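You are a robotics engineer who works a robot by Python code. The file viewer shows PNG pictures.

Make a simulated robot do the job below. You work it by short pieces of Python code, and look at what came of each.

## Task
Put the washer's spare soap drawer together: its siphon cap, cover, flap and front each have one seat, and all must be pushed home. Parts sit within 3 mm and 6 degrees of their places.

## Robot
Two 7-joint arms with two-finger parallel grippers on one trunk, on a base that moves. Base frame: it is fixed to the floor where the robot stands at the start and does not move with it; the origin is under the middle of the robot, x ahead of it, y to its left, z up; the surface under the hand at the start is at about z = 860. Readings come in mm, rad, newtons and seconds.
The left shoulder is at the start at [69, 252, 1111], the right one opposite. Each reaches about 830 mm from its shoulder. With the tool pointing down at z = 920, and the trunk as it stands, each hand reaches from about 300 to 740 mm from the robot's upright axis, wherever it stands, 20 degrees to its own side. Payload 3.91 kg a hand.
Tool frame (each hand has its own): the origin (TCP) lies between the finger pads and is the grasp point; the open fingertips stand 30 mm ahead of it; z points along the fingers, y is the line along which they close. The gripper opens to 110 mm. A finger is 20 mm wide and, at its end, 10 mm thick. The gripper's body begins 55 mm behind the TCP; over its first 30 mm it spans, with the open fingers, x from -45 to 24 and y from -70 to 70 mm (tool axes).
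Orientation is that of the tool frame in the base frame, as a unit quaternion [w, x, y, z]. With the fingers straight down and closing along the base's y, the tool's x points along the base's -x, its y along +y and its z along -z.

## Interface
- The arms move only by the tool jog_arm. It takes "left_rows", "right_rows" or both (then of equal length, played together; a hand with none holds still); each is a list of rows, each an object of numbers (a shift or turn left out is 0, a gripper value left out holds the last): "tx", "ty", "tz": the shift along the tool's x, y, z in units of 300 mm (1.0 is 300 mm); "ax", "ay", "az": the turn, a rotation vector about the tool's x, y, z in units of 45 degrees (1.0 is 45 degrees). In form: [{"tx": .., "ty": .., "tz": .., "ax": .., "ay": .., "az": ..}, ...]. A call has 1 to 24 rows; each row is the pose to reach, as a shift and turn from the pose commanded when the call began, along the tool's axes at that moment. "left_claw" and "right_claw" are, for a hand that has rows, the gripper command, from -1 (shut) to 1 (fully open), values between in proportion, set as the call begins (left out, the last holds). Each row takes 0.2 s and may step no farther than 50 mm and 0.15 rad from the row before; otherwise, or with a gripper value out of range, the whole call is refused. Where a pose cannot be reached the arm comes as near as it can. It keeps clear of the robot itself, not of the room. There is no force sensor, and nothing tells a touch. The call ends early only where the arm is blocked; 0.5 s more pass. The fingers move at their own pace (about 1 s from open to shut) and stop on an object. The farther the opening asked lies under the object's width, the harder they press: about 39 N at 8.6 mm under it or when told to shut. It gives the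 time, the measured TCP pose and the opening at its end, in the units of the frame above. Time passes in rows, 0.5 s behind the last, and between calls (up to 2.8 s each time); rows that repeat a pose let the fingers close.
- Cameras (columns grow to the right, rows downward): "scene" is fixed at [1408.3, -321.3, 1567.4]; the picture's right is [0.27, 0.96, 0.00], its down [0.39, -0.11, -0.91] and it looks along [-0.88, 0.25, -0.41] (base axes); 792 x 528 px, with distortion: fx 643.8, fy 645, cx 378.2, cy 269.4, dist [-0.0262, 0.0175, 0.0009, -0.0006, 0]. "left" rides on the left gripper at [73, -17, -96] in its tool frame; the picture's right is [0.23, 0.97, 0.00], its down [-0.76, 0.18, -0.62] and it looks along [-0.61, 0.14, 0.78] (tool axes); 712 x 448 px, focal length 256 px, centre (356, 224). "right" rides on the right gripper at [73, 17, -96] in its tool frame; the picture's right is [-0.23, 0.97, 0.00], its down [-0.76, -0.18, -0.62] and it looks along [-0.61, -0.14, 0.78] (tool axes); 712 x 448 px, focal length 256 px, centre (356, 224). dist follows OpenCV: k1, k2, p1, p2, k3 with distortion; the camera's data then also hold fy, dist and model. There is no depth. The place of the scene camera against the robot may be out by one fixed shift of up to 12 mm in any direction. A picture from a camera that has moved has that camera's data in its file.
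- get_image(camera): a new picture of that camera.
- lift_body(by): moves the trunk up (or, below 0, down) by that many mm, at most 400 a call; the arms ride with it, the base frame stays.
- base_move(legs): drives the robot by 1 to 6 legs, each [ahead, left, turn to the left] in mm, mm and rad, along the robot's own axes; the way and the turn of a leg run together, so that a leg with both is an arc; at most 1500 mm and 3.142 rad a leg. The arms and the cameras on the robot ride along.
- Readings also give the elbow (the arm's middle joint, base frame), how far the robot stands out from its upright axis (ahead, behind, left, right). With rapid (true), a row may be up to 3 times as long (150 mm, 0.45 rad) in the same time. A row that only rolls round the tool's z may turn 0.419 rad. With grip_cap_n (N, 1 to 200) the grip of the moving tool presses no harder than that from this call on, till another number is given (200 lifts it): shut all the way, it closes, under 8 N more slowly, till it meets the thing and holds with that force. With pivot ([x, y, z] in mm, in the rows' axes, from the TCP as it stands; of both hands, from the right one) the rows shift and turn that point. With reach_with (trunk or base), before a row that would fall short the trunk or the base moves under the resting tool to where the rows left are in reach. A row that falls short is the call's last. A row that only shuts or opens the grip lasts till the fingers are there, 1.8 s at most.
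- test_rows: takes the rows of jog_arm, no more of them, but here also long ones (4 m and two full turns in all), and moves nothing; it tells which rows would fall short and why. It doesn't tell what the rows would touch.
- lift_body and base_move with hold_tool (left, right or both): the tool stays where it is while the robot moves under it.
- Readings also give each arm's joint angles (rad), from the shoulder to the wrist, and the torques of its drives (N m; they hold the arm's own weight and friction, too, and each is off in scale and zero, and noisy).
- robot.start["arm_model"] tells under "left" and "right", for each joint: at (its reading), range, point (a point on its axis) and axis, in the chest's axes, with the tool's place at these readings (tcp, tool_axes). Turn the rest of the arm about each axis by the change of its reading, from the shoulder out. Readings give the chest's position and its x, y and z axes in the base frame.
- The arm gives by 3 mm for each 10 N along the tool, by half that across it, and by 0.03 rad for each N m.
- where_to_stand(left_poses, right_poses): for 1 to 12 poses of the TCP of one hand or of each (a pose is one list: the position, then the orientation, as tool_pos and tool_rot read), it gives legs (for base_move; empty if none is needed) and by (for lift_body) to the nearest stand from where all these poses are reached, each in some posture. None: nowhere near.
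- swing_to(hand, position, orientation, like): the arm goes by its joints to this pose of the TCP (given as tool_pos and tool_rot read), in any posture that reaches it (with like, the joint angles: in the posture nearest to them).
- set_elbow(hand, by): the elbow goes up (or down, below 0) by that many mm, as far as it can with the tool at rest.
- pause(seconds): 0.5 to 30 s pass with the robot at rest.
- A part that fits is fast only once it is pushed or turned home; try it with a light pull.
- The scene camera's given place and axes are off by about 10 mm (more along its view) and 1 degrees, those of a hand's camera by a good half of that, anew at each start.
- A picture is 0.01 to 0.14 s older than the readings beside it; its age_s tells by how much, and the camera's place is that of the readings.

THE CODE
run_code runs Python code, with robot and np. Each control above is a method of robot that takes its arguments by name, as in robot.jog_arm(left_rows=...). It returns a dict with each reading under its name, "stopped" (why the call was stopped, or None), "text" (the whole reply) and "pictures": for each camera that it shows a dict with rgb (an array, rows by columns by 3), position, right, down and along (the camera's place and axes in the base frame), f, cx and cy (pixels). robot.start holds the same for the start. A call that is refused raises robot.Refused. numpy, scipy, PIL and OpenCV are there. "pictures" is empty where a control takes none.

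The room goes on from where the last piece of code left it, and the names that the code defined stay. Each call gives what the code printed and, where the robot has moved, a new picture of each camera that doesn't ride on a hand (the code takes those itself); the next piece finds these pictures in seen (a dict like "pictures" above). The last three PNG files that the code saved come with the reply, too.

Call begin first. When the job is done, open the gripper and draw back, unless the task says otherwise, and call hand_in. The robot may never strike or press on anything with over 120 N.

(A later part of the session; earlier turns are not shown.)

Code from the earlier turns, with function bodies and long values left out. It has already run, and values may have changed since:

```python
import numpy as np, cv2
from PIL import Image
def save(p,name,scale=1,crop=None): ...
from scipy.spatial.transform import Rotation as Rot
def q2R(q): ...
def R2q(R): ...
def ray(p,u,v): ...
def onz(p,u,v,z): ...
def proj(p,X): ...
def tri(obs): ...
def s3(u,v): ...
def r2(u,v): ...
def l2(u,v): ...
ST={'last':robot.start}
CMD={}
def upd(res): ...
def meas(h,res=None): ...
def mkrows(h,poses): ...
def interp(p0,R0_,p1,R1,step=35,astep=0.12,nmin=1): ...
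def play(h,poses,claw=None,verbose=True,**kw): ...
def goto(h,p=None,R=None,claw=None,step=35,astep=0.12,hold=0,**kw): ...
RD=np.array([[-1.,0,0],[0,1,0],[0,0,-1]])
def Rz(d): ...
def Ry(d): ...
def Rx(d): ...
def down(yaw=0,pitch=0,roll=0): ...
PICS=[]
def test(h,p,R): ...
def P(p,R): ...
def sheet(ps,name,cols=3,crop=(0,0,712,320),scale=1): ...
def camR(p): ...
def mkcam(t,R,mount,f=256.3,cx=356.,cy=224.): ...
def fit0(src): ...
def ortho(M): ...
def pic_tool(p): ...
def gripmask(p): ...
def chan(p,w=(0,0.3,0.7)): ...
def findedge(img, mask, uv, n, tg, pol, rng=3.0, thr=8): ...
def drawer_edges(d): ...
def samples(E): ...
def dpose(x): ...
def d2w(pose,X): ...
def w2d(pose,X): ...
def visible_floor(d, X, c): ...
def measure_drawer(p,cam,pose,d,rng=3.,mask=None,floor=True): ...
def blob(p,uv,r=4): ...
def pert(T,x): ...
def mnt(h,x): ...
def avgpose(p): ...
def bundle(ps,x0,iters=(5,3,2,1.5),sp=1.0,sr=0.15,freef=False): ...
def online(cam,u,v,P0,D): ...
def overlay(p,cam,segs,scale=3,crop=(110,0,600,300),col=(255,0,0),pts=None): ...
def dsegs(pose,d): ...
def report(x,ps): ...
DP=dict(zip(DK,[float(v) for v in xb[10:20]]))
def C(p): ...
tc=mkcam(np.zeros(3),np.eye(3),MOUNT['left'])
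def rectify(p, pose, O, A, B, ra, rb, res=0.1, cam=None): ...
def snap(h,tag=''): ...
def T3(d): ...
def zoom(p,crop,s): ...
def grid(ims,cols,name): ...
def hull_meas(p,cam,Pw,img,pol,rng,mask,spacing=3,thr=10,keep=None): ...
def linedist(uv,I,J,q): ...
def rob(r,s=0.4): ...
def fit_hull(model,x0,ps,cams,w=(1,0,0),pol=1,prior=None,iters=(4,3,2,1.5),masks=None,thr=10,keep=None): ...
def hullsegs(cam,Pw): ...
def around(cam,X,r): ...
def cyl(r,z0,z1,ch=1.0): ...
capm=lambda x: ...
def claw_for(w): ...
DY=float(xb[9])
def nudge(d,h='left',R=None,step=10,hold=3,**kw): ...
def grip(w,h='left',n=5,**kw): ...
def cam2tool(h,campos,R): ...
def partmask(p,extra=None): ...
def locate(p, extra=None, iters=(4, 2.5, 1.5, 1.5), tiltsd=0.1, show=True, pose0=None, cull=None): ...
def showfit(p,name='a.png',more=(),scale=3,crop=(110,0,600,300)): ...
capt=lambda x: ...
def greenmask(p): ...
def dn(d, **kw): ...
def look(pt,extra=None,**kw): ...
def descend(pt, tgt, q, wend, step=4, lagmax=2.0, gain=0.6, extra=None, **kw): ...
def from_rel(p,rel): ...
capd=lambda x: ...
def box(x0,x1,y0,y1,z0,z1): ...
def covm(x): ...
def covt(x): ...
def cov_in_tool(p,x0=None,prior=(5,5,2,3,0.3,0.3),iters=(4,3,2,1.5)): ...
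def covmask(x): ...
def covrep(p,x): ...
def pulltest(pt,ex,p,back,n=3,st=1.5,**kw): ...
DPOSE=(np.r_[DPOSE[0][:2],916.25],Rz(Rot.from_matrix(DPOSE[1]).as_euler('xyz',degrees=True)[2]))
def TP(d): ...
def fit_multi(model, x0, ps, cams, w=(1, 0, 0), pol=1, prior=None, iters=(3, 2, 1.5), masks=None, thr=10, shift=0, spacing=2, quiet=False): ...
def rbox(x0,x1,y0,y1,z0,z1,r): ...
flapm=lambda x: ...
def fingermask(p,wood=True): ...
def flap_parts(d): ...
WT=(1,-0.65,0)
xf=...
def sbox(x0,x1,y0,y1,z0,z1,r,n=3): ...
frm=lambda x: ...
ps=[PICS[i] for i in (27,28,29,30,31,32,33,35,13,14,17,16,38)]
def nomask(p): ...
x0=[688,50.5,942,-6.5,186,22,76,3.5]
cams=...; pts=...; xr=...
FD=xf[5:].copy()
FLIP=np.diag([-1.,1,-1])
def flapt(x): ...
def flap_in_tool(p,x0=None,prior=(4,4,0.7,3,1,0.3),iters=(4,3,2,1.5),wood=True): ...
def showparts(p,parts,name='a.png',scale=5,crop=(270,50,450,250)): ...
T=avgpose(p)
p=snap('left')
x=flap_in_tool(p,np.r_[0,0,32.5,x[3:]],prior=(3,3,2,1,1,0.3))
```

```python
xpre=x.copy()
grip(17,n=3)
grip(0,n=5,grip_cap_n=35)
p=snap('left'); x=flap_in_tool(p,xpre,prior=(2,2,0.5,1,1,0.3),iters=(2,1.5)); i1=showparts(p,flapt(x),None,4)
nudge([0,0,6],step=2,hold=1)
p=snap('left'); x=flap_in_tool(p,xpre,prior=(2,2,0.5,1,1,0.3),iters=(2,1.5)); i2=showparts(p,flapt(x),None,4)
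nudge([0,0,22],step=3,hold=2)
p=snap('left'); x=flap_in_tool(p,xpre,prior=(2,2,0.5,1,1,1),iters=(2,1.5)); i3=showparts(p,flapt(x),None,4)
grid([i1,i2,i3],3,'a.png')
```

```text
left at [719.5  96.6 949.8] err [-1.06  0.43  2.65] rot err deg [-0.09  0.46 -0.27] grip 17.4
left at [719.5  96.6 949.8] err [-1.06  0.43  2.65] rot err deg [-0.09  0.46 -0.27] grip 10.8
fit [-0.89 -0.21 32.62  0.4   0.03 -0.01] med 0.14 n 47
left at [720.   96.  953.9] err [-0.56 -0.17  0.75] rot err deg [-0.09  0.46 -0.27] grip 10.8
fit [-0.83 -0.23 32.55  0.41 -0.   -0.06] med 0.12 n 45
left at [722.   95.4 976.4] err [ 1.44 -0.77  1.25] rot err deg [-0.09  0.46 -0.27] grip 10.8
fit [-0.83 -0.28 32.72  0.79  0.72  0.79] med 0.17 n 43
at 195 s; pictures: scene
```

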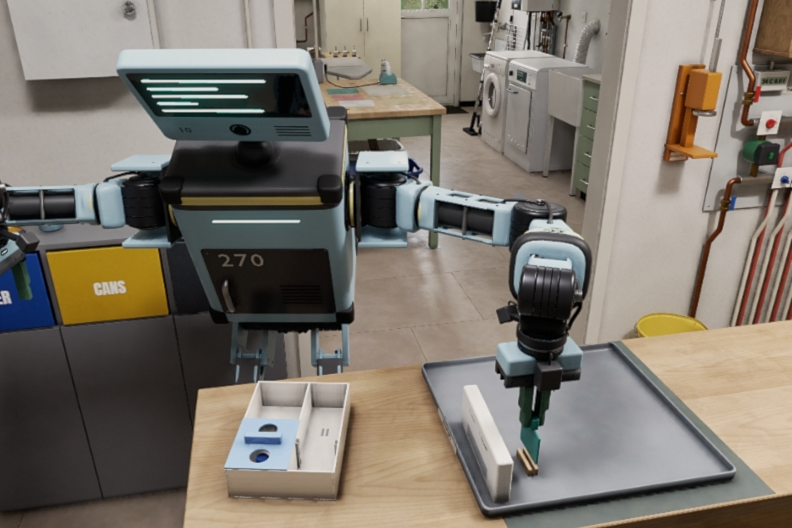

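View /workdir/runs/start0/a.png

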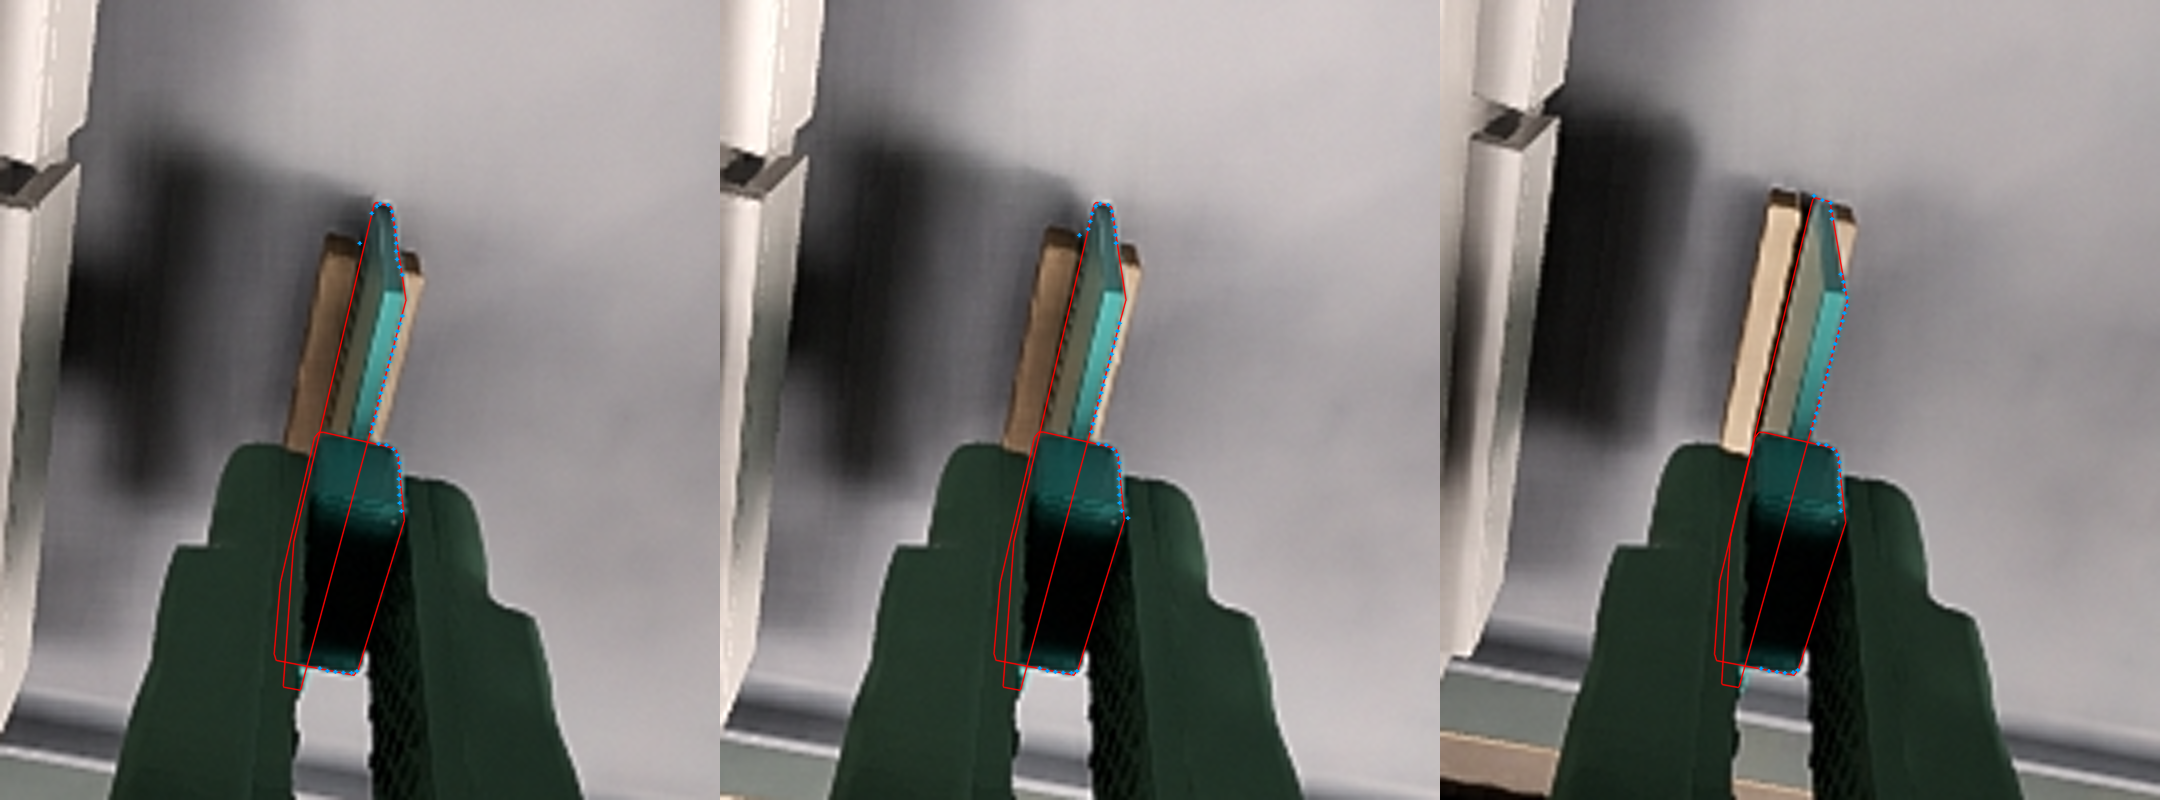

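```python
goto('left',[715,97,1065],down(-5),step=20)
ftgt=np.array([150.2,(DP['dv']+DP['W']-0.1)/2-0.65,0]); print(ftgt)
fw=d2w(DPOSE,ftgt)[0]
goto('left',[fw[0],fw[1],1065],down(DY-90))
goto('left',[fw[0],fw[1],1020],down(DY-90),hold=3,step=12)
xfl=np.array([-0.83,-0.1,32.5,0.1,0,-0.05])
exf=[proj(tc,P_) for P_ in flapt(xfl)]
fb=lambda x,s=0: (np.array([[s,0,-FD[1]]])@FLIP@Rot.from_euler('zxy',x[3:6],degrees=True).as_matrix().T+x[:3])[0]
p,q=look(fb(xfl),exf)
x=flap_in_tool(p,xfl,prior=(2,2,0.3,1,1,1),iters=(2,1.5),wood=False); showparts(p,flapt(x),'b.png')
showfit(p)
```

```text
left at [ 717.1   96.5 1065.7] err [ 2.1 -0.5  0.7] rot err deg [-0.09  0.46 -0.27] grip 10.8
[150.2  124.57   0.  ]
left at [ 629.  -215.1 1067.7] err [-1.41 -0.13  2.7 ] rot err deg [0.28 0.2  0.1 ] grip 10.8
left at [ 629.6 -214.6 1021.3] err [-0.81  0.37  1.3 ] rot err deg [0.21 0.29 0.19] grip 10.8
#100 drawer shift [0.48 0.18 0.27] [-0.05  0.04  0.08] n 118 med px 0.11 | tool in drawer [150.08 123.75 104.67] rot [ -0.26   0.19 -89.79]
   point in drawer [149.6  123.16  22.12] | read - cmd (drawer axes) [ 0.25 -0.32  1.12] torques [18.13, -1.05, 8.36, -0.04, -0.14, -0.21, -0.08]
fit [-0.78 -0.15 32.51  0.08 -0.01 -0.07] med 0.12 n 59
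at 202 s; pictures: scene, b.png, a.png
```

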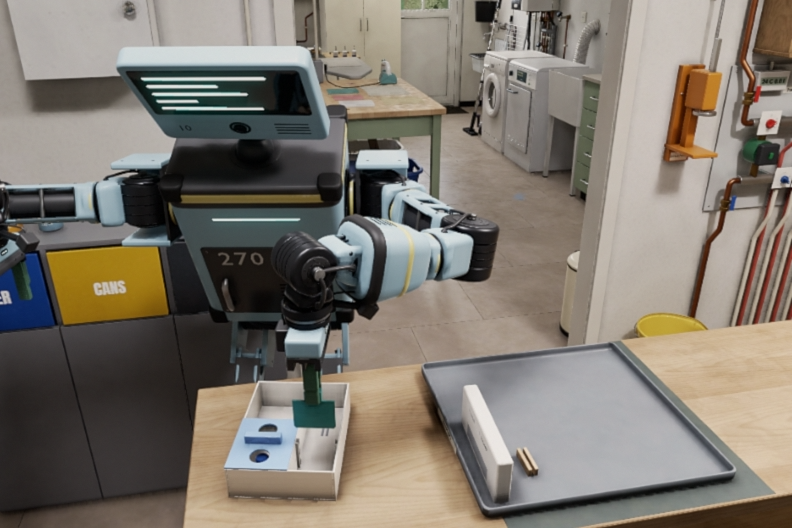

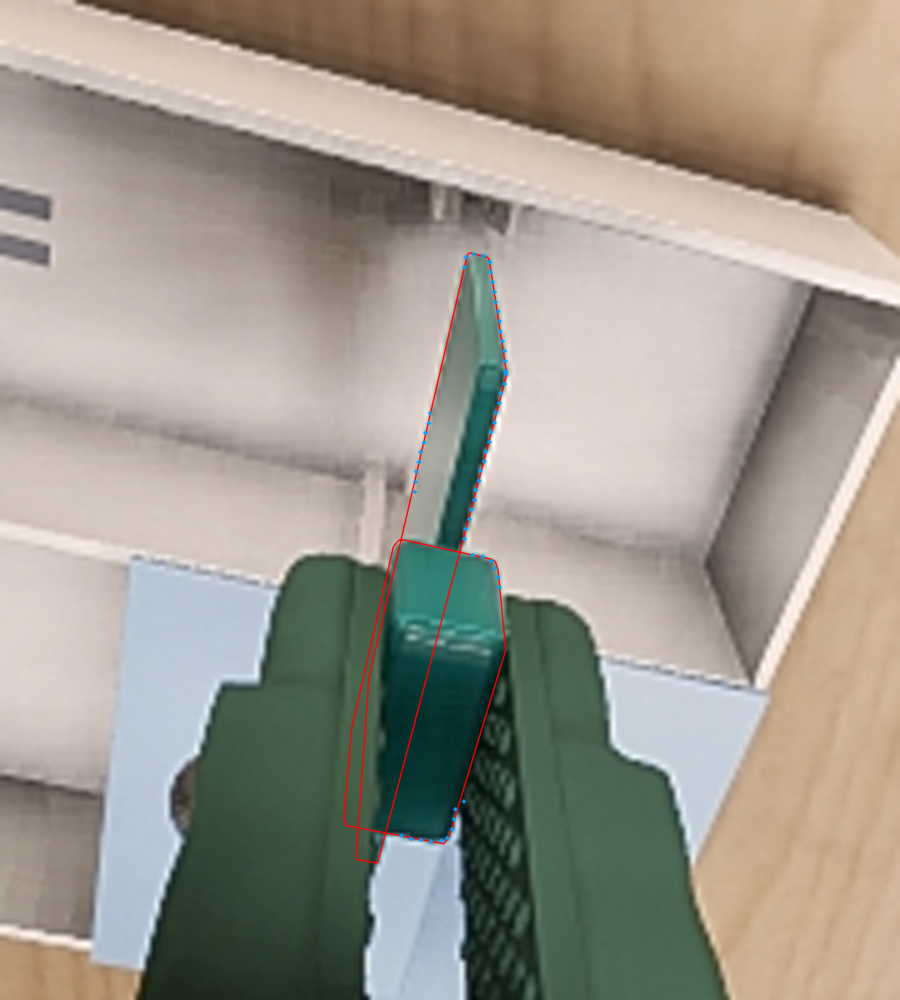

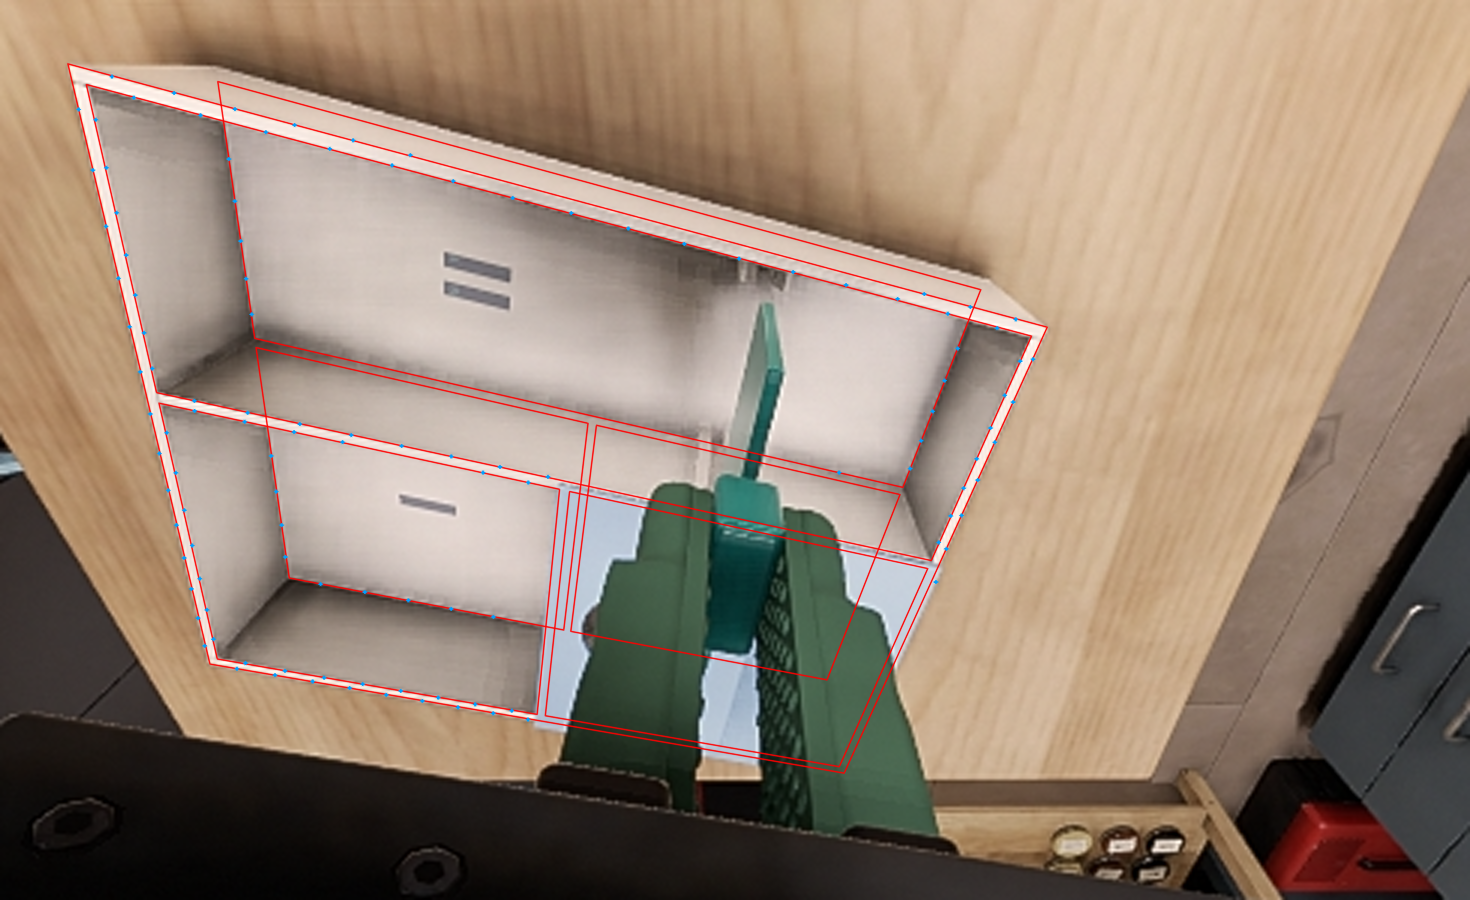

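```python
def trim(p,des):
    E=p['rel'][1]@des.T; Rd=DPOSE[1]; return Rd@E.T@Rd.T@CMD['left'][1]
xfl=np.array([-0.8,-0.13,32.5,0.08,0,-0.06]); fpt=fb(xfl)
tgt=np.array([150.2,124.6,6.0]); q=d2w(p['rel'],fpt)[0]
dn((tgt-q)*[0.3,0.4,1],R=trim(p,Rz(-90)@RD),verbose=False,step=4); p,q=look(fpt,exf)
for i in range(3):
    if np.abs(tgt-q)[:2].max()<0.55: break
    dn((tgt-q)*[0.6,0.6,0.5],verbose=False); p,q=look(fpt,exf)
p,q=descend(fpt,tgt,q,-14,step=3,lagmax=2.0,gain=0.4,extra=exf)
x=flap_in_tool(p,xfl,prior=(2,2,0.3,1,1,1),iters=(2,1.5),wood=False); showparts(p,flapt(x),'b.png')
```

```text
#101 drawer shift [-0.65  0.24  0.  ] [-0.05  0.06 -0.03] n 116 med px 0.10 | tool in drawer [149.92 123.49  89.57] rot [  0.22   0.18 -90.3 ]
   point in drawer [150.11 122.9    7.02] | read - cmd (drawer axes) [-1.08 -1.56  1.86] torques [18.61, -0.78, 8.57, 0.24, -0.15, -0.22, -0.03]
#102 drawer shift [-0.28  0.72 -0.33] [-0.05  0.04  0.07] n 116 med px 0.12 | tool in drawer [149.91 124.46  88.49] rot [  0.22   0.22 -90.31]
   point in drawer [150.09 123.93   5.93] | read - cmd (drawer axes) [-1.04 -0.97  0.97] torques [17.97, -1.26, 8.49, -0.04, -0.17, -0.19, -0.11]
#103 drawer shift [0.09 0.51 0.13] [-0.03  0.03  0.07] n 117 med px 0.10 | tool in drawer [150.69 125.56  87.48] rot [  0.28   0.19 -90.29]
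   point in drawer [150.95 124.98   4.93] | read - cmd (drawer axes) [ 0.08 -0.39  0.41] torques [17.88, -0.63, 8.48, 0.14, -0.16, -0.2, -0.06]
#104 drawer shift [0.07 0.55 0.09] [-0.04  0.04  0.06] n 115 med px 0.12 | tool in drawer [150.21 125.61  87.84] rot [  0.28   0.2  -90.27]
   point in drawer [150.48 125.04   5.29] | read - cmd (drawer axes) [ 0.03 -0.07  0.18] torques [17.7, -1.68, 8.61, -0.11, -0.17, -0.19, -0.01]
#105 drawer shift [-0.11  0.29 -0.68] [-0.05  0.05  0.06] n 118 med px 0.11 | tool in drawer [151.3  124.51  85.07] rot [  0.22   0.2  -90.31]
   point in drawer [151.48 123.95   2.52] | read - cmd (drawer axes) [ 1.16 -1.27 -0.37] torques [18.02, -1.04, 8.47, 0.09, -0.21, -0.18, -0.1]
   lag 0.24
#106 drawer shift [ 0.13  0.04 -0.17] [-0.04  0.05  0.07] n 108 med px 0.09 | tool in drawer [150.17 125.42  81.72] rot [  0.28   0.16 -90.31]
   point in drawer [150.44 124.8   -0.83] | read - cmd (drawer axes) [ 0.85 -0.79 -0.21] torques [18.11, -1.16, 8.59, 0.13, -0.18, -0.2, -0.1]
   lag -0.12
#107 drawer shift [-0.43  0.69 -0.57] [-0.01  0.04  0.03] n 97 med px 0.14 | tool in drawer [149.85 125.39  78.2 ] rot [  0.23   0.19 -90.28]
   point in drawer [150.04 124.8   -4.35] | read - cmd (drawer axes) [-0.09 -0.4  -1.11] torques [17.81, -1.72, 8.2, 0.07, -0.23, -0.17, -0.1]
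   lag -0.64
#108 drawer shift [ 0.45 -0.33 -0.83] [0.   0.02 0.08] n 99 med px 0.12 | tool in drawer [148.62 125.94  75.37] rot [  0.35   0.13 -90.32]
   point in drawer [149.   125.27  -7.18] | read - cmd (drawer axes) [-0.28 -0.44 -1.17] torques [17.75, -0.9, 8.57, -0.15, -0.17, -0.32, -0.08]
   lag -0.47
#109 drawer shift [-0.38  0.06 -0.37] [-0.03  0.05  0.06] n 98 med px 0.12 | tool in drawer [149.14 125.37  71.67] rot [  0.24   0.15 -90.31]
   point in drawer [149.35 124.72 -10.89] | read - cmd (drawer axes) [-1.11 -0.59 -1.47] torques [18.54, -2.09, 8.83, -0.07, -0.09, -0.29, -0.03]
   lag -1.17
#110 drawer shift [-0.7  -0.14 -0.69] [0.01 0.02 0.07] n 94 med px 0.13 | tool in drawer [150.09 125.11  69.92] rot [  0.27   0.19 -90.29]
   point in drawer [150.34 124.53 -12.63] | read - cmd (drawer axes) [-0.77 -1.14 -0.47] torques [18.26, -1.03, 8.65, 0.85, -0.18, -0.17, -0.05]
   lag 0.09
#111 drawer shift [-0.75 -0.52 -0.34] [-0.02  0.04  0.11] n 97 med px 0.15 | tool in drawer [150.11 124.99  67.77] rot [  0.26   0.18 -90.32]
   point in drawer [150.35 124.4  -14.78] | read - cmd (drawer axes) [-0.65 -1.59 -0.94] torques [17.85, -0.48, 8.58, 0.42, -0.19, -0.19, -0.07]
   lag -0.70
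fit [-0.86 -0.17 32.6   0.39  0.02 -1.39] med 0.1 n 43
at 212 s; pictures: scene, b.png
```

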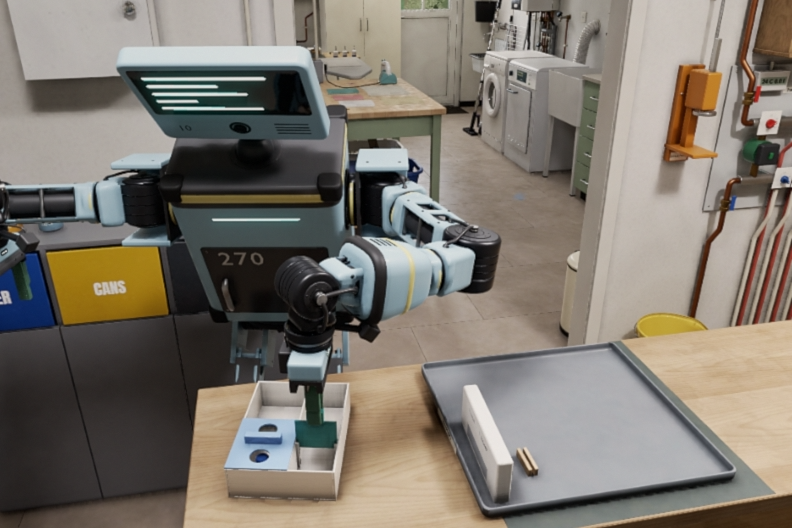

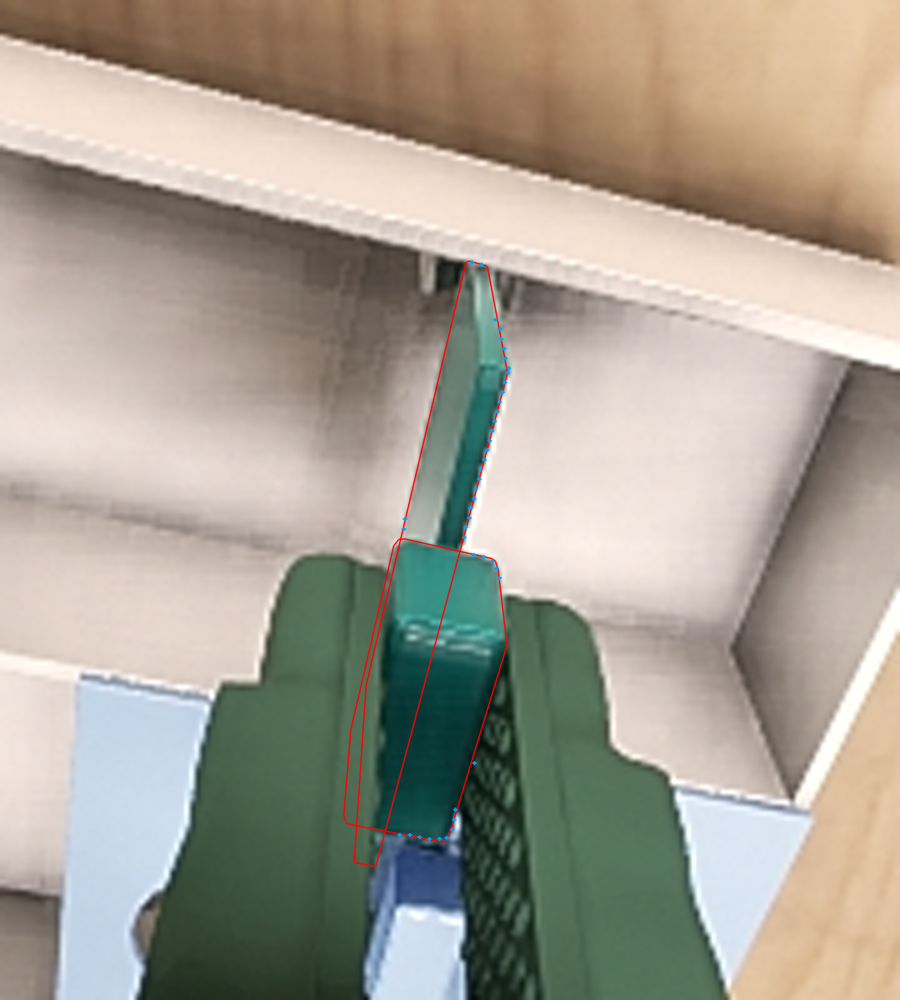

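```python
p,q=descend(fpt,tgt,q,-55,step=4,lagmax=2.3,gain=0.35,extra=exf)
showfit(p)
```

```text
#112 drawer shift [-0.49 -0.04  0.21] [-0.01  0.05 -0.08] n 95 med px 0.13 | tool in drawer [149.82 125.05  63.38] rot [  0.24  -0.25 -90.15]
   point in drawer [150.04 123.84 -19.16] | read - cmd (drawer axes) [-0.63 -1.22 -0.78] torques [18.69, -0.56, 8.92, 0.43, -0.17, -0.2, -0.05]
   lag -0.38
#113 drawer shift [ 0.3  -1.34 -0.4 ] [-0.03  0.05 -0.16] n 89 med px 0.11 | tool in drawer [150.46 126.15  60.45] rot [  0.21  -0.24 -90.04]
   point in drawer [150.63 124.95 -22.09] | read - cmd (drawer axes) [ 1.17 -1.4  -0.32] torques [18.23, -0.93, 8.55, 0.34, -0.33, -0.14, -0.01]
   lag 0.69
#114 drawer shift [ 0.55 -0.41 -0.63] [-0.03  0.03 -0.25] n 89 med px 0.13 | tool in drawer [149.73 126.14  55.8 ] rot [  0.34  -0.23 -90.02]
   point in drawer [150.1  124.95 -26.74] | read - cmd (drawer axes) [ 0.59 -0.4  -1.2 ] torques [17.89, -0.98, 8.67, 0.11, -0.16, -0.22, -0.07]
   lag 0.04
#115 drawer shift [-0.89 -1.1  -0.04] [-0.04  0.05 -0.22] n 90 med px 0.13 | tool in drawer [149.86 126.09  52.77] rot [  0.29  -0.24 -90.03]
   point in drawer [150.15 124.9  -29.77] | read - cmd (drawer axes) [-0.49 -1.4   0.35] torques [18.0, -0.48, 8.64, 0.28, -0.16, -0.15, -0.05]
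   lag 1.01
#116 drawer shift [ 0.48 -0.59  0.24] [-0.02  0.03 -0.23] n 90 med px 0.12 | tool in drawer [150.09 125.16  49.34] rot [  0.29  -0.27 -90.  ]
   point in drawer [150.39 123.92 -33.21] | read - cmd (drawer axes) [ 0.87 -1.34  1.21] torques [18.35, -0.72, 8.63, 0.32, -0.16, -0.17, -0.04]
   lag 1.58
#117 drawer shift [ 0.71 -0.7  -0.13] [-0.01  0.03 -0.24] n 88 med px 0.11 | tool in drawer [148.97 126.16  45.62] rot [  0.34  -0.25 -89.99]
   point in drawer [149.33 124.95 -36.92] | read - cmd (drawer axes) [ 0.07 -0.63  1.14] torques [18.34, -1.38, 8.77, -0.43, -0.2, -0.23, -0.1]
   lag 1.86
#118 drawer shift [ 1.23 -0.3  -0.62] [ 0.01  0.   -0.25] n 89 med px 0.13 | tool in drawer [150.2  125.49  40.75] rot [  0.33  -0.21 -89.99]
   point in drawer [150.55 124.34 -41.8 ] | read - cmd (drawer axes) [ 1.35 -0.66 -0.19] torques [18.59, -1.51, 8.77, 0.26, -0.17, -0.23, -0.04]
   lag 0.98
#119 drawer shift [1.49 0.66 0.48] [ 0.02  0.01 -0.26] n 88 med px 0.15 | tool in drawer [150.34 125.36  35.83] rot [  0.26  -0.18 -90.01]
   point in drawer [150.59 124.25 -46.72] | read - cmd (drawer axes) [ 1.57  0.09 -0.  ] torques [18.09, -0.76, 8.77, 0.53, -0.2, -0.15, -0.06]
   lag 0.07
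#120 drawer shift [0.59 0.28 0.04] [-0.01  0.03 -0.19] n 88 med px 0.12 | tool in drawer [150.27 125.95  32.42] rot [  0.23  -0.2  -90.05]
   point in drawer [150.47 124.8  -50.12] | read - cmd (drawer axes) [ 0.87 -0.01  0.11] torques [17.81, -0.42, 8.58, 0.3, -0.25, -0.23, -0.1]
   lag 0.66
#121 drawer shift [ 0.41 -0.71 -0.2 ] [ 0.01  0.02 -0.2 ] n 87 med px 0.12 | tool in drawer [149.81 125.65  30.77] rot [  0.13   0.02 -89.96]
   point in drawer [149.87 124.83 -51.78] | read - cmd (drawer axes) [ 0.65 -1.26  2.23] torques [15.53, -0.88, 6.79, 0.22, -0.39, -0.02, -0.06]
   lag 3.00
at 223 s; pictures: scene, a.png
```

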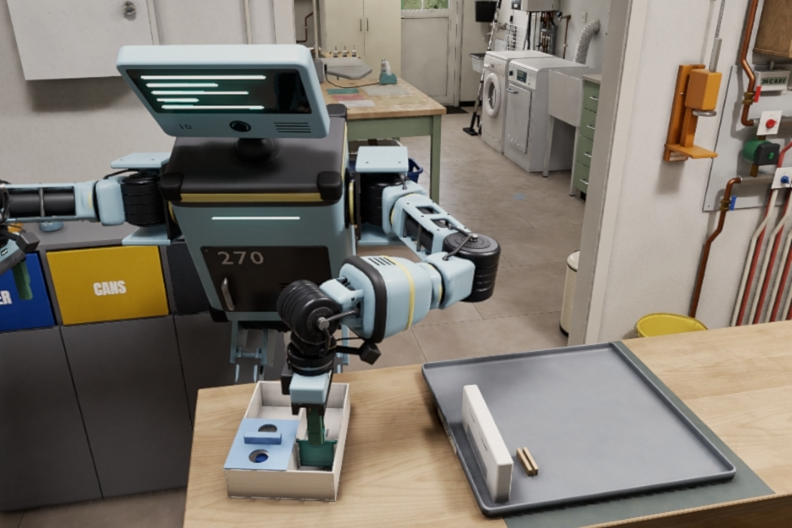

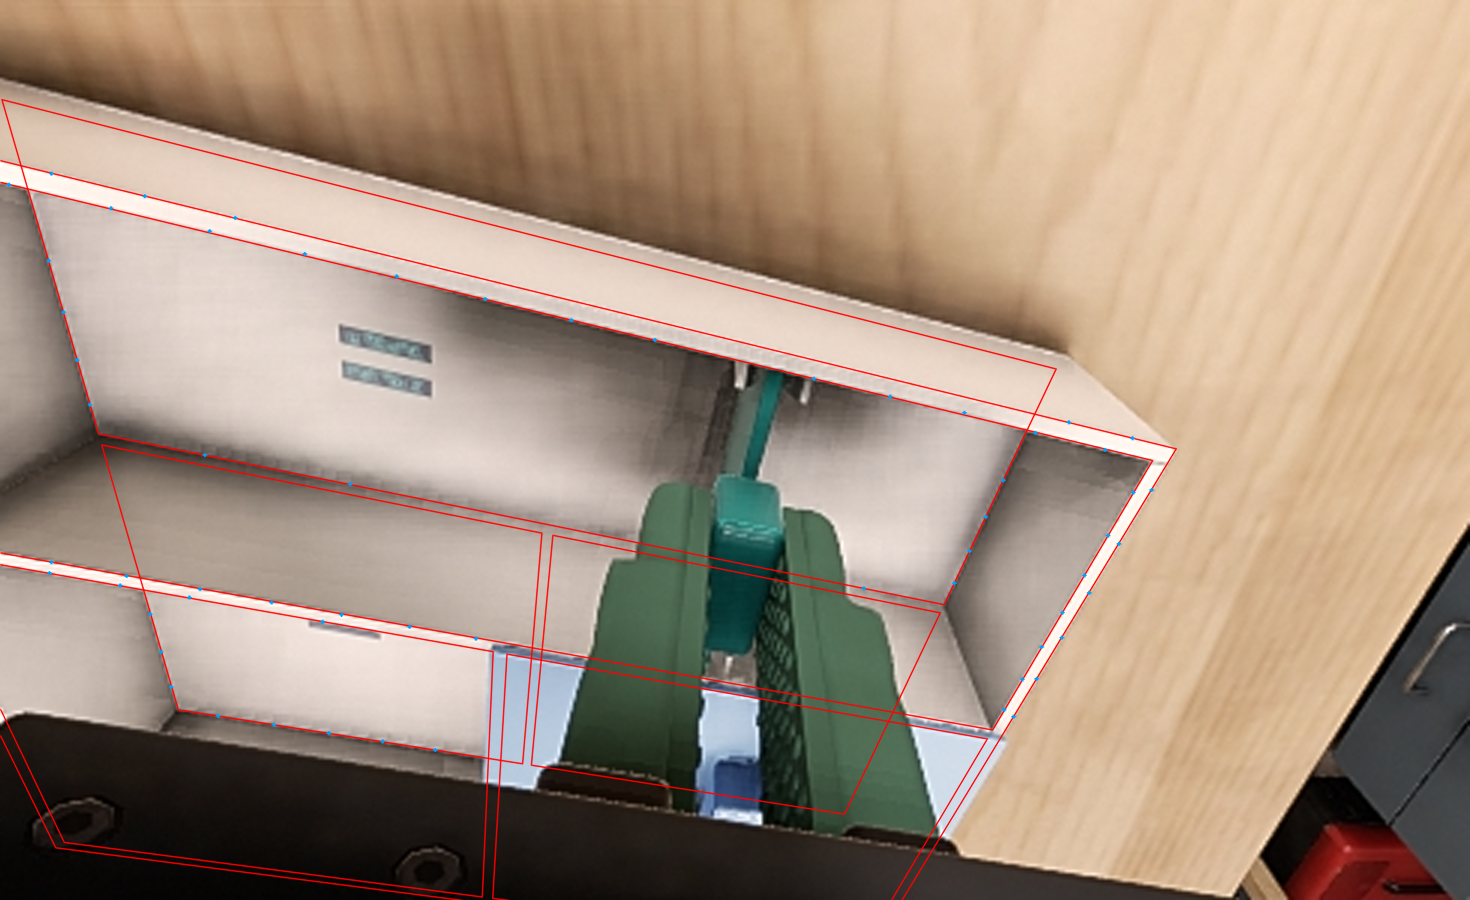

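```python
for i in range(4):
    res=dn([0,0,-2],verbose=False,step=1,hold=3); p,q=look(fpt,exf)
    if res['stopped']: break
pf=p
p,q=pulltest(fpt,exf,p,10)
grid([zoom(PICS[100],(300,100,420,240),6),zoom(p,(300,100,420,240),6)],2,'a.png')
```

```text
#122 drawer shift [ 0.63 -0.79  0.14] [-0.02  0.03 -0.24] n 87 med px 0.10 | tool in drawer [149.43 125.37  30.65] rot [  0.43   0.2  -90.  ]
   point in drawer [149.91 124.81 -51.91] | read - cmd (drawer axes) [ 0.52 -1.55  4.42] torques [13.74, -1.4, 5.44, 0.13, -0.08, 0.11, -0.09]
#123 drawer shift [ 0.69 -0.77  0.1 ] [-0.01  0.01 -0.23] n 87 med px 0.12 | tool in drawer [149.31 125.3   30.66] rot [  0.53   0.21 -90.01]
   point in drawer [149.94 124.75 -51.89] | read - cmd (drawer axes) [ 0.43 -1.58  6.42] torques [12.79, -1.19, 4.79, 0.19, -0.02, 0.15, -0.06]
#124 drawer shift [ 0.19 -0.77  0.02] [-0.03  0.04 -0.24] n 87 med px 0.12 | tool in drawer [149.39 125.21  30.55] rot [  0.53   0.21 -90.02]
   point in drawer [150.02 124.66 -52.  ] | read - cmd (drawer axes) [ 0.07 -1.83  8.19] torques [10.89, -1.11, 3.63, 0.55, -0.03, 0.25, -0.03]
#125 drawer shift [ 0.19 -0.8  -0.02] [-0.    0.02 -0.25] n 85 med px 0.10 | tool in drawer [149.38 125.12  30.52] rot [  0.58   0.22 -90.01]
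   point in drawer [150.09 124.59 -52.03] | read - cmd (drawer axes) [ 0.07 -1.96 10.16] torques [9.18, -1.49, 2.28, 0.26, 0.01, 0.35, -0.05]
#126 tool z 947.7 cmd z 946.6 point in drawer [149.91 124.46 -51.6 ] rim z there 916.8 drawer tilt [-0.01  0.11 -0.2 ] [16.34, -1.12, 7.74]
#127 tool z 947.8 cmd z 948.1 point in drawer [149.76 123.86 -50.55] rim z there 915.8 drawer tilt [ 0.01  0.05 -0.27] [17.87, -0.66, 8.56]
#128 tool z 949.5 cmd z 949.6 point in drawer [149.68 124.8  -48.99] rim z there 915.9 drawer tilt [-0.07  0.04 -0.29] [17.82, -1.06, 8.58]
#129 tool z 951.3 cmd z 951.1 point in drawer [149.59 124.82 -47.58] rim z there 916.3 drawer tilt [-0.08  0.05 -0.2 ] [18.36, -1.31, 8.46]
at 233 s; pictures: scene, a.png
```

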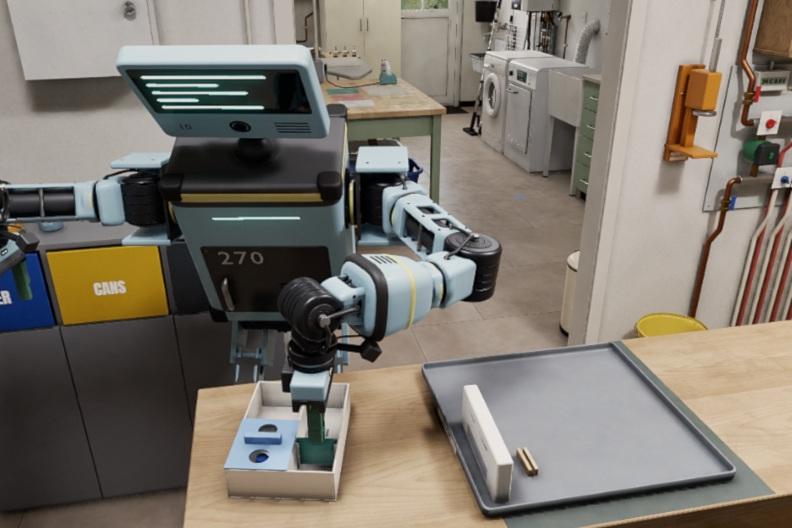

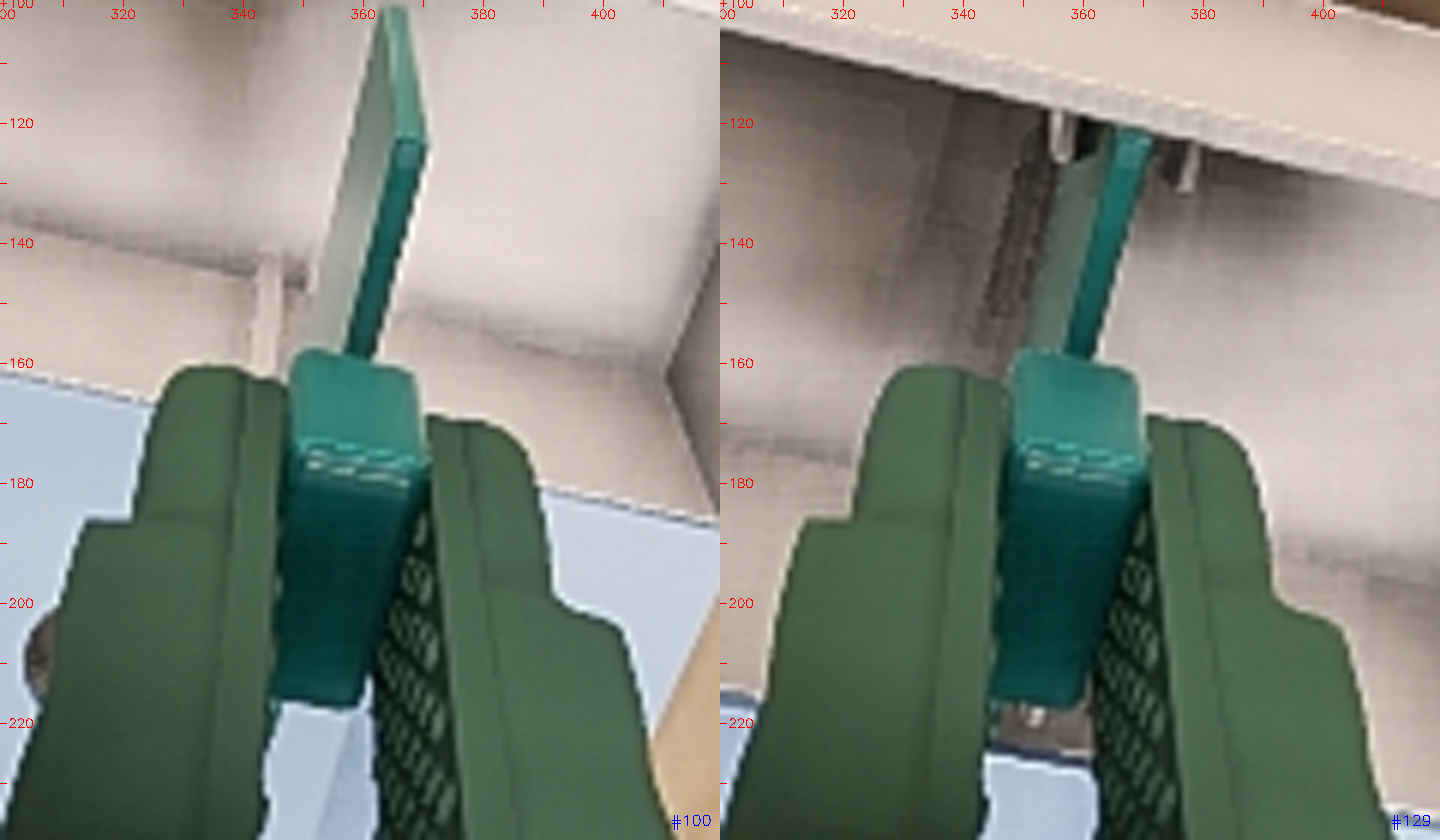

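```python
def jac(res,h='left'):
    m=robot.start['arm_model'][h]; dq=np.array(res[h+'_joint angles'])-m['at']
    pts=np.array(m['point'],float); ax=np.array(m['axis'],float); tcp=np.array(m['tcp'],float)
    for i in range(7):
        R=Rot.from_rotvec(ax[i]/np.linalg.norm(ax[i])*dq[i]).as_matrix(); o=pts[i].copy()
        pts[i+1:]=(pts[i+1:]-o)@R.T+o; ax[i+1:]=ax[i+1:]@R.T; tcp=R@(tcp-o)+o
    A=np.array(res['chest axes']).T; cp=np.array(res['chest position'])
    J=np.cross(ax,tcp-pts)@A.T/1000
    return J,A@tcp+cp
J,tcp=jac(ST['last']); print(tcp,meas('left')[0]); print(J)
t_free=np.array([17.9,-0.8,8.6,0.25,-0.2,-0.2,-0.07]); t_push=np.array([9.18,-1.49,2.28,0.26,0.01,0.35,-0.05])
print('force on the part',np.linalg.lstsq(J,t_push-t_free,rcond=None)[0])
```

```text
[ 630.3  -213.59  950.46] [ 630.8 -211.9  951.8]
[[ 0.17 -0.05  0.49]
 [ 0.24  0.46 -0.01]
 [ 0.06 -0.15  0.33]
 [-0.27 -0.12  0.02]
 [-0.18 -0.05 -0.  ]
 [ 0.05 -0.18  0.  ]
 [-0.    0.   -0.  ]]
force on the part [ -0.23  -1.75 -18.31]
at 233 s; pictures: none, as the robot has not moved
```

```python
def force(t_free):
    J,_=jac(ST['last']); return np.linalg.lstsq(J,np.array(ST['last']['left_joint torques'])-t_free,rcond=None)[0]
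grip(0,n=2,grip_cap_n=200)
dn([0.3,0,-10],verbose=False,step=1.5,hold=2); p,q=look(fpt,exf); print(force(t_free))
for i in range(5):
    res=dn([0,0,-3],verbose=False,step=1,hold=3); p,q=look(fpt,exf); F=force(t_free); print('   F',F)
    if res['stopped'] or F[2]<-38: break
x=flap_in_tool(p,xfl,prior=(0.3,2,3,1,1,0.1),iters=(2,1.5),wood=False)
showfit(p)
```

```text
left at [ 630.8 -211.9  951.8] err [0.1  1.43 0.73] rot err deg [-0.17  0.01 -0.17] grip 10.8
#130 drawer shift [ 0.68  0.8  -0.06] [-0.03  0.05 -0.1 ] n 87 med px 0.15 | tool in drawer [149.77 125.19  30.53] rot [  0.13   0.17 -90.05]
   point in drawer [149.83 124.59 -52.02] | read - cmd (drawer axes) [ 0.01 -0.11  5.59] torques [13.98, -0.99, 5.61, 0.22, -0.33, 0.27, -0.1]
[ 0.68 -1.06 -8.65]
#131 drawer shift [ 0.07  0.47 -0.31] [-0.02  0.02 -0.08] n 86 med px 0.11 | tool in drawer [149.32 125.05  30.58] rot [  0.51   0.18 -90.04]
   point in drawer [149.93 124.45 -51.97] | read - cmd (drawer axes) [-0.94 -0.74  8.42] torques [11.22, -1.31, 3.79, -0.04, 0.0, 0.39, -0.06]
   F [  0.71  -1.8  -14.35]
#132 drawer shift [ 0.05  0.42 -0.32] [-0.04  0.03 -0.09] n 86 med px 0.13 | tool in drawer [149.31 124.86  30.53] rot [  0.61   0.15 -90.03]
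   point in drawer [150.06 124.22 -52.02] | read - cmd (drawer axes) [-0.94 -0.99 11.34] torques [8.51, -1.83, 2.08, 0.06, -0.09, 0.5, -0.06]
   F [  0.61  -2.89 -19.89]
#133 drawer shift [ 0.65  0.45 -0.47] [-0.01  0.01 -0.24] n 87 med px 0.14 | tool in drawer [149.26 124.63  30.51] rot [  0.76   0.17 -90.02]
   point in drawer [150.22 124.02 -52.03] | read - cmd (drawer axes) [-0.33 -1.13 14.21] torques [5.42, -1.89, -0.27, 0.08, -0.08, 0.63, -0.07]
   F [  0.44  -3.08 -26.34]
#134 drawer shift [ 1.07 -0.46 -0.08] [ 0.01  0.02 -0.15] n 86 med px 0.12 | tool in drawer [149.37 124.51  30.44] rot [  0.83   0.13 -90.05]
   point in drawer [150.44 123.84 -52.11] | read - cmd (drawer axes) [ 0.41 -1.91 17.52] torques [3.93, -0.72, -1.53, -0.45, -0.25, 0.47, -0.09]
   F [  1.43  -1.25 -29.44]
#135 drawer shift [ 0.83 -0.41  0.61] [-0.02  0.04 -0.19] n 86 med px 0.12 | tool in drawer [149.43 124.43  30.36] rot [  0.99   0.01 -90.06]
   point in drawer [150.72 123.59 -52.18] | read - cmd (drawer axes) [ 0.26 -2.03 21.1 ] torques [0.47, -0.87, -3.85, -0.66, -0.26, 0.58, -0.06]
   F [  1.8   -1.89 -36.6 ]
fit [-0.88 -0.1  32.63  0.11 -0.43 -0.06] med 0.17 n 39
at 242 s; pictures: scene, a.png
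```

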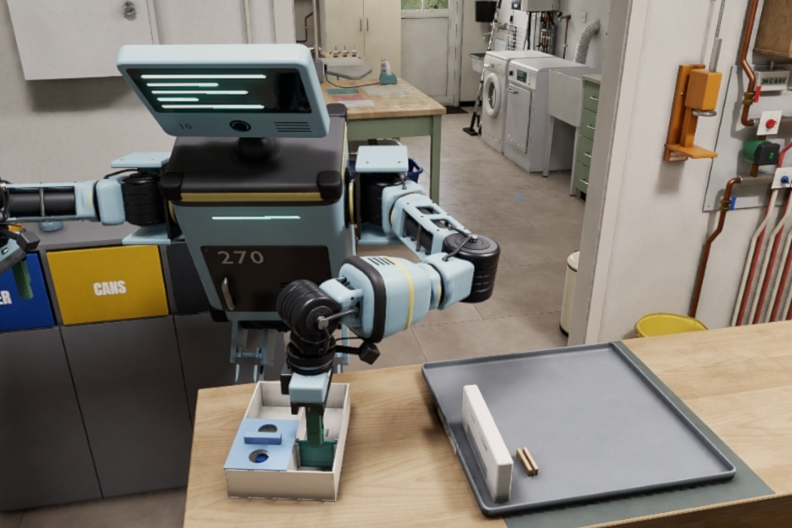

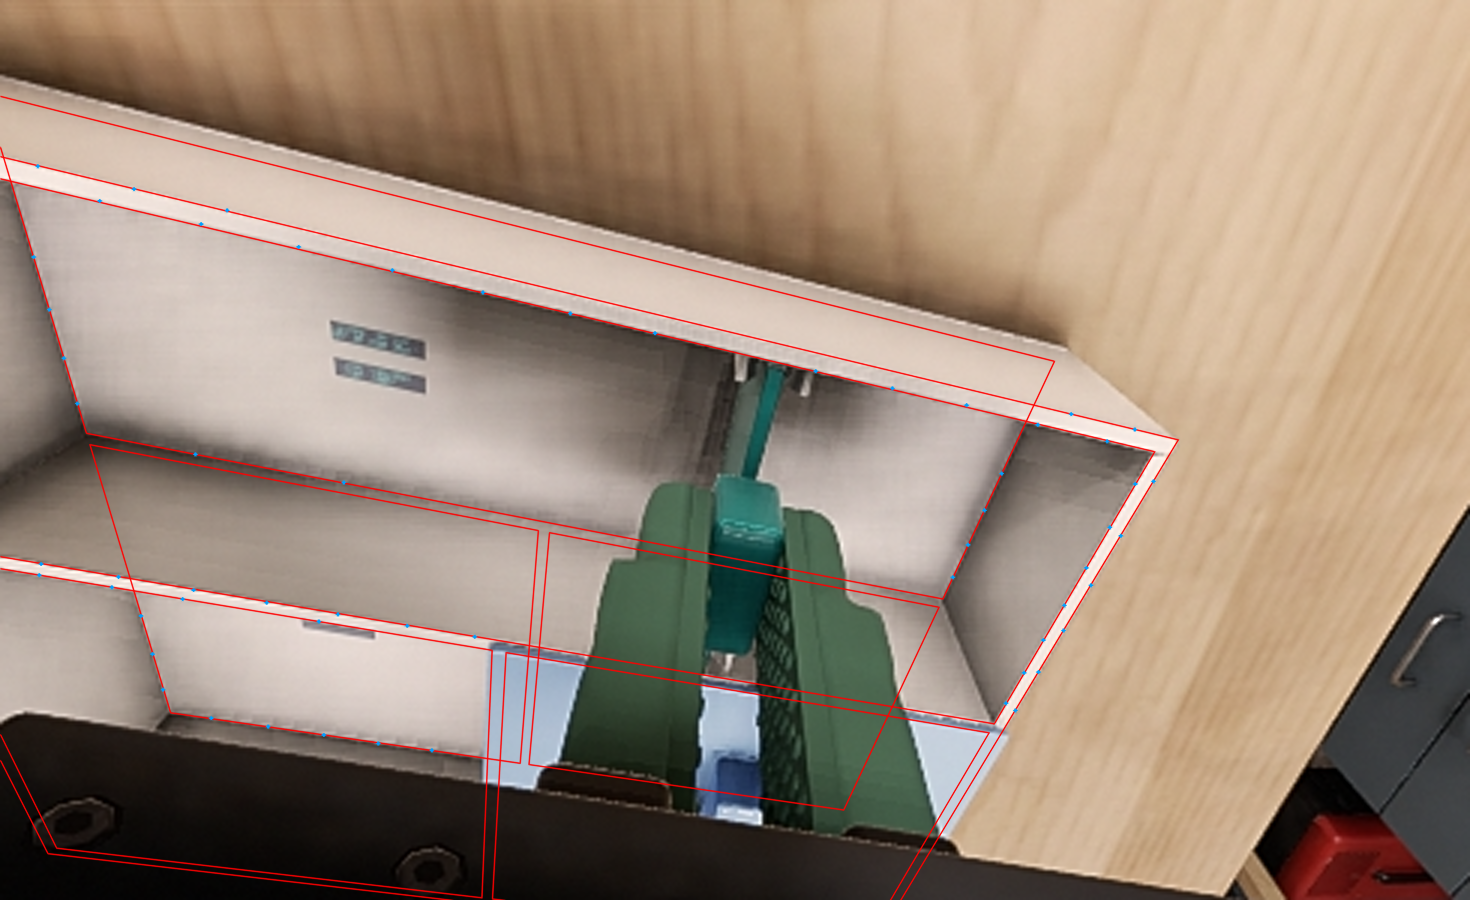

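```python
dn([0,0,12],verbose=False,step=2,hold=1); p,q=look(fpt,exf)
p,q=pulltest(fpt,exf,p,8.5)
showfit(p)
```

```text
#136 drawer shift [ 0.32 -0.78  0.54] [-0.04  0.04 -0.16] n 87 med px 0.11 | tool in drawer [149.77 124.69  30.49] rot [  0.71  -0.15 -90.11]
   point in drawer [150.66 123.62 -52.05] | read - cmd (drawer axes) [ 0.21 -2.25  9.15] torques [10.72, -0.1, 3.06, -0.82, -0.4, -0.52, -0.08]
#137 tool z 946.8 cmd z 946.6 point in drawer [149.43 124.75 -51.34] rim z there 915.6 drawer tilt [-0.    0.24 -0.18] [17.94, -0.93, 8.65]
#138 tool z 948.6 cmd z 948.1 point in drawer [149.53 124.76 -50.16] rim z there 916.2 drawer tilt [-0.03  0.16 -0.13] [17.94, -1.11, 8.65]
#139 tool z 949.8 cmd z 949.6 point in drawer [149.58 123.63 -48.65] rim z there 915.9 drawer tilt [-0.04  0.15 -0.17] [18.04, -0.71, 8.3]
#140 tool z 951.0 cmd z 951.1 point in drawer [149.49 123.59 -47.61] rim z there 916.0 drawer tilt [-0.04  0.13 -0.08] [17.81, -1.35, 8.74]
at 248 s; pictures: scene, a.png
```

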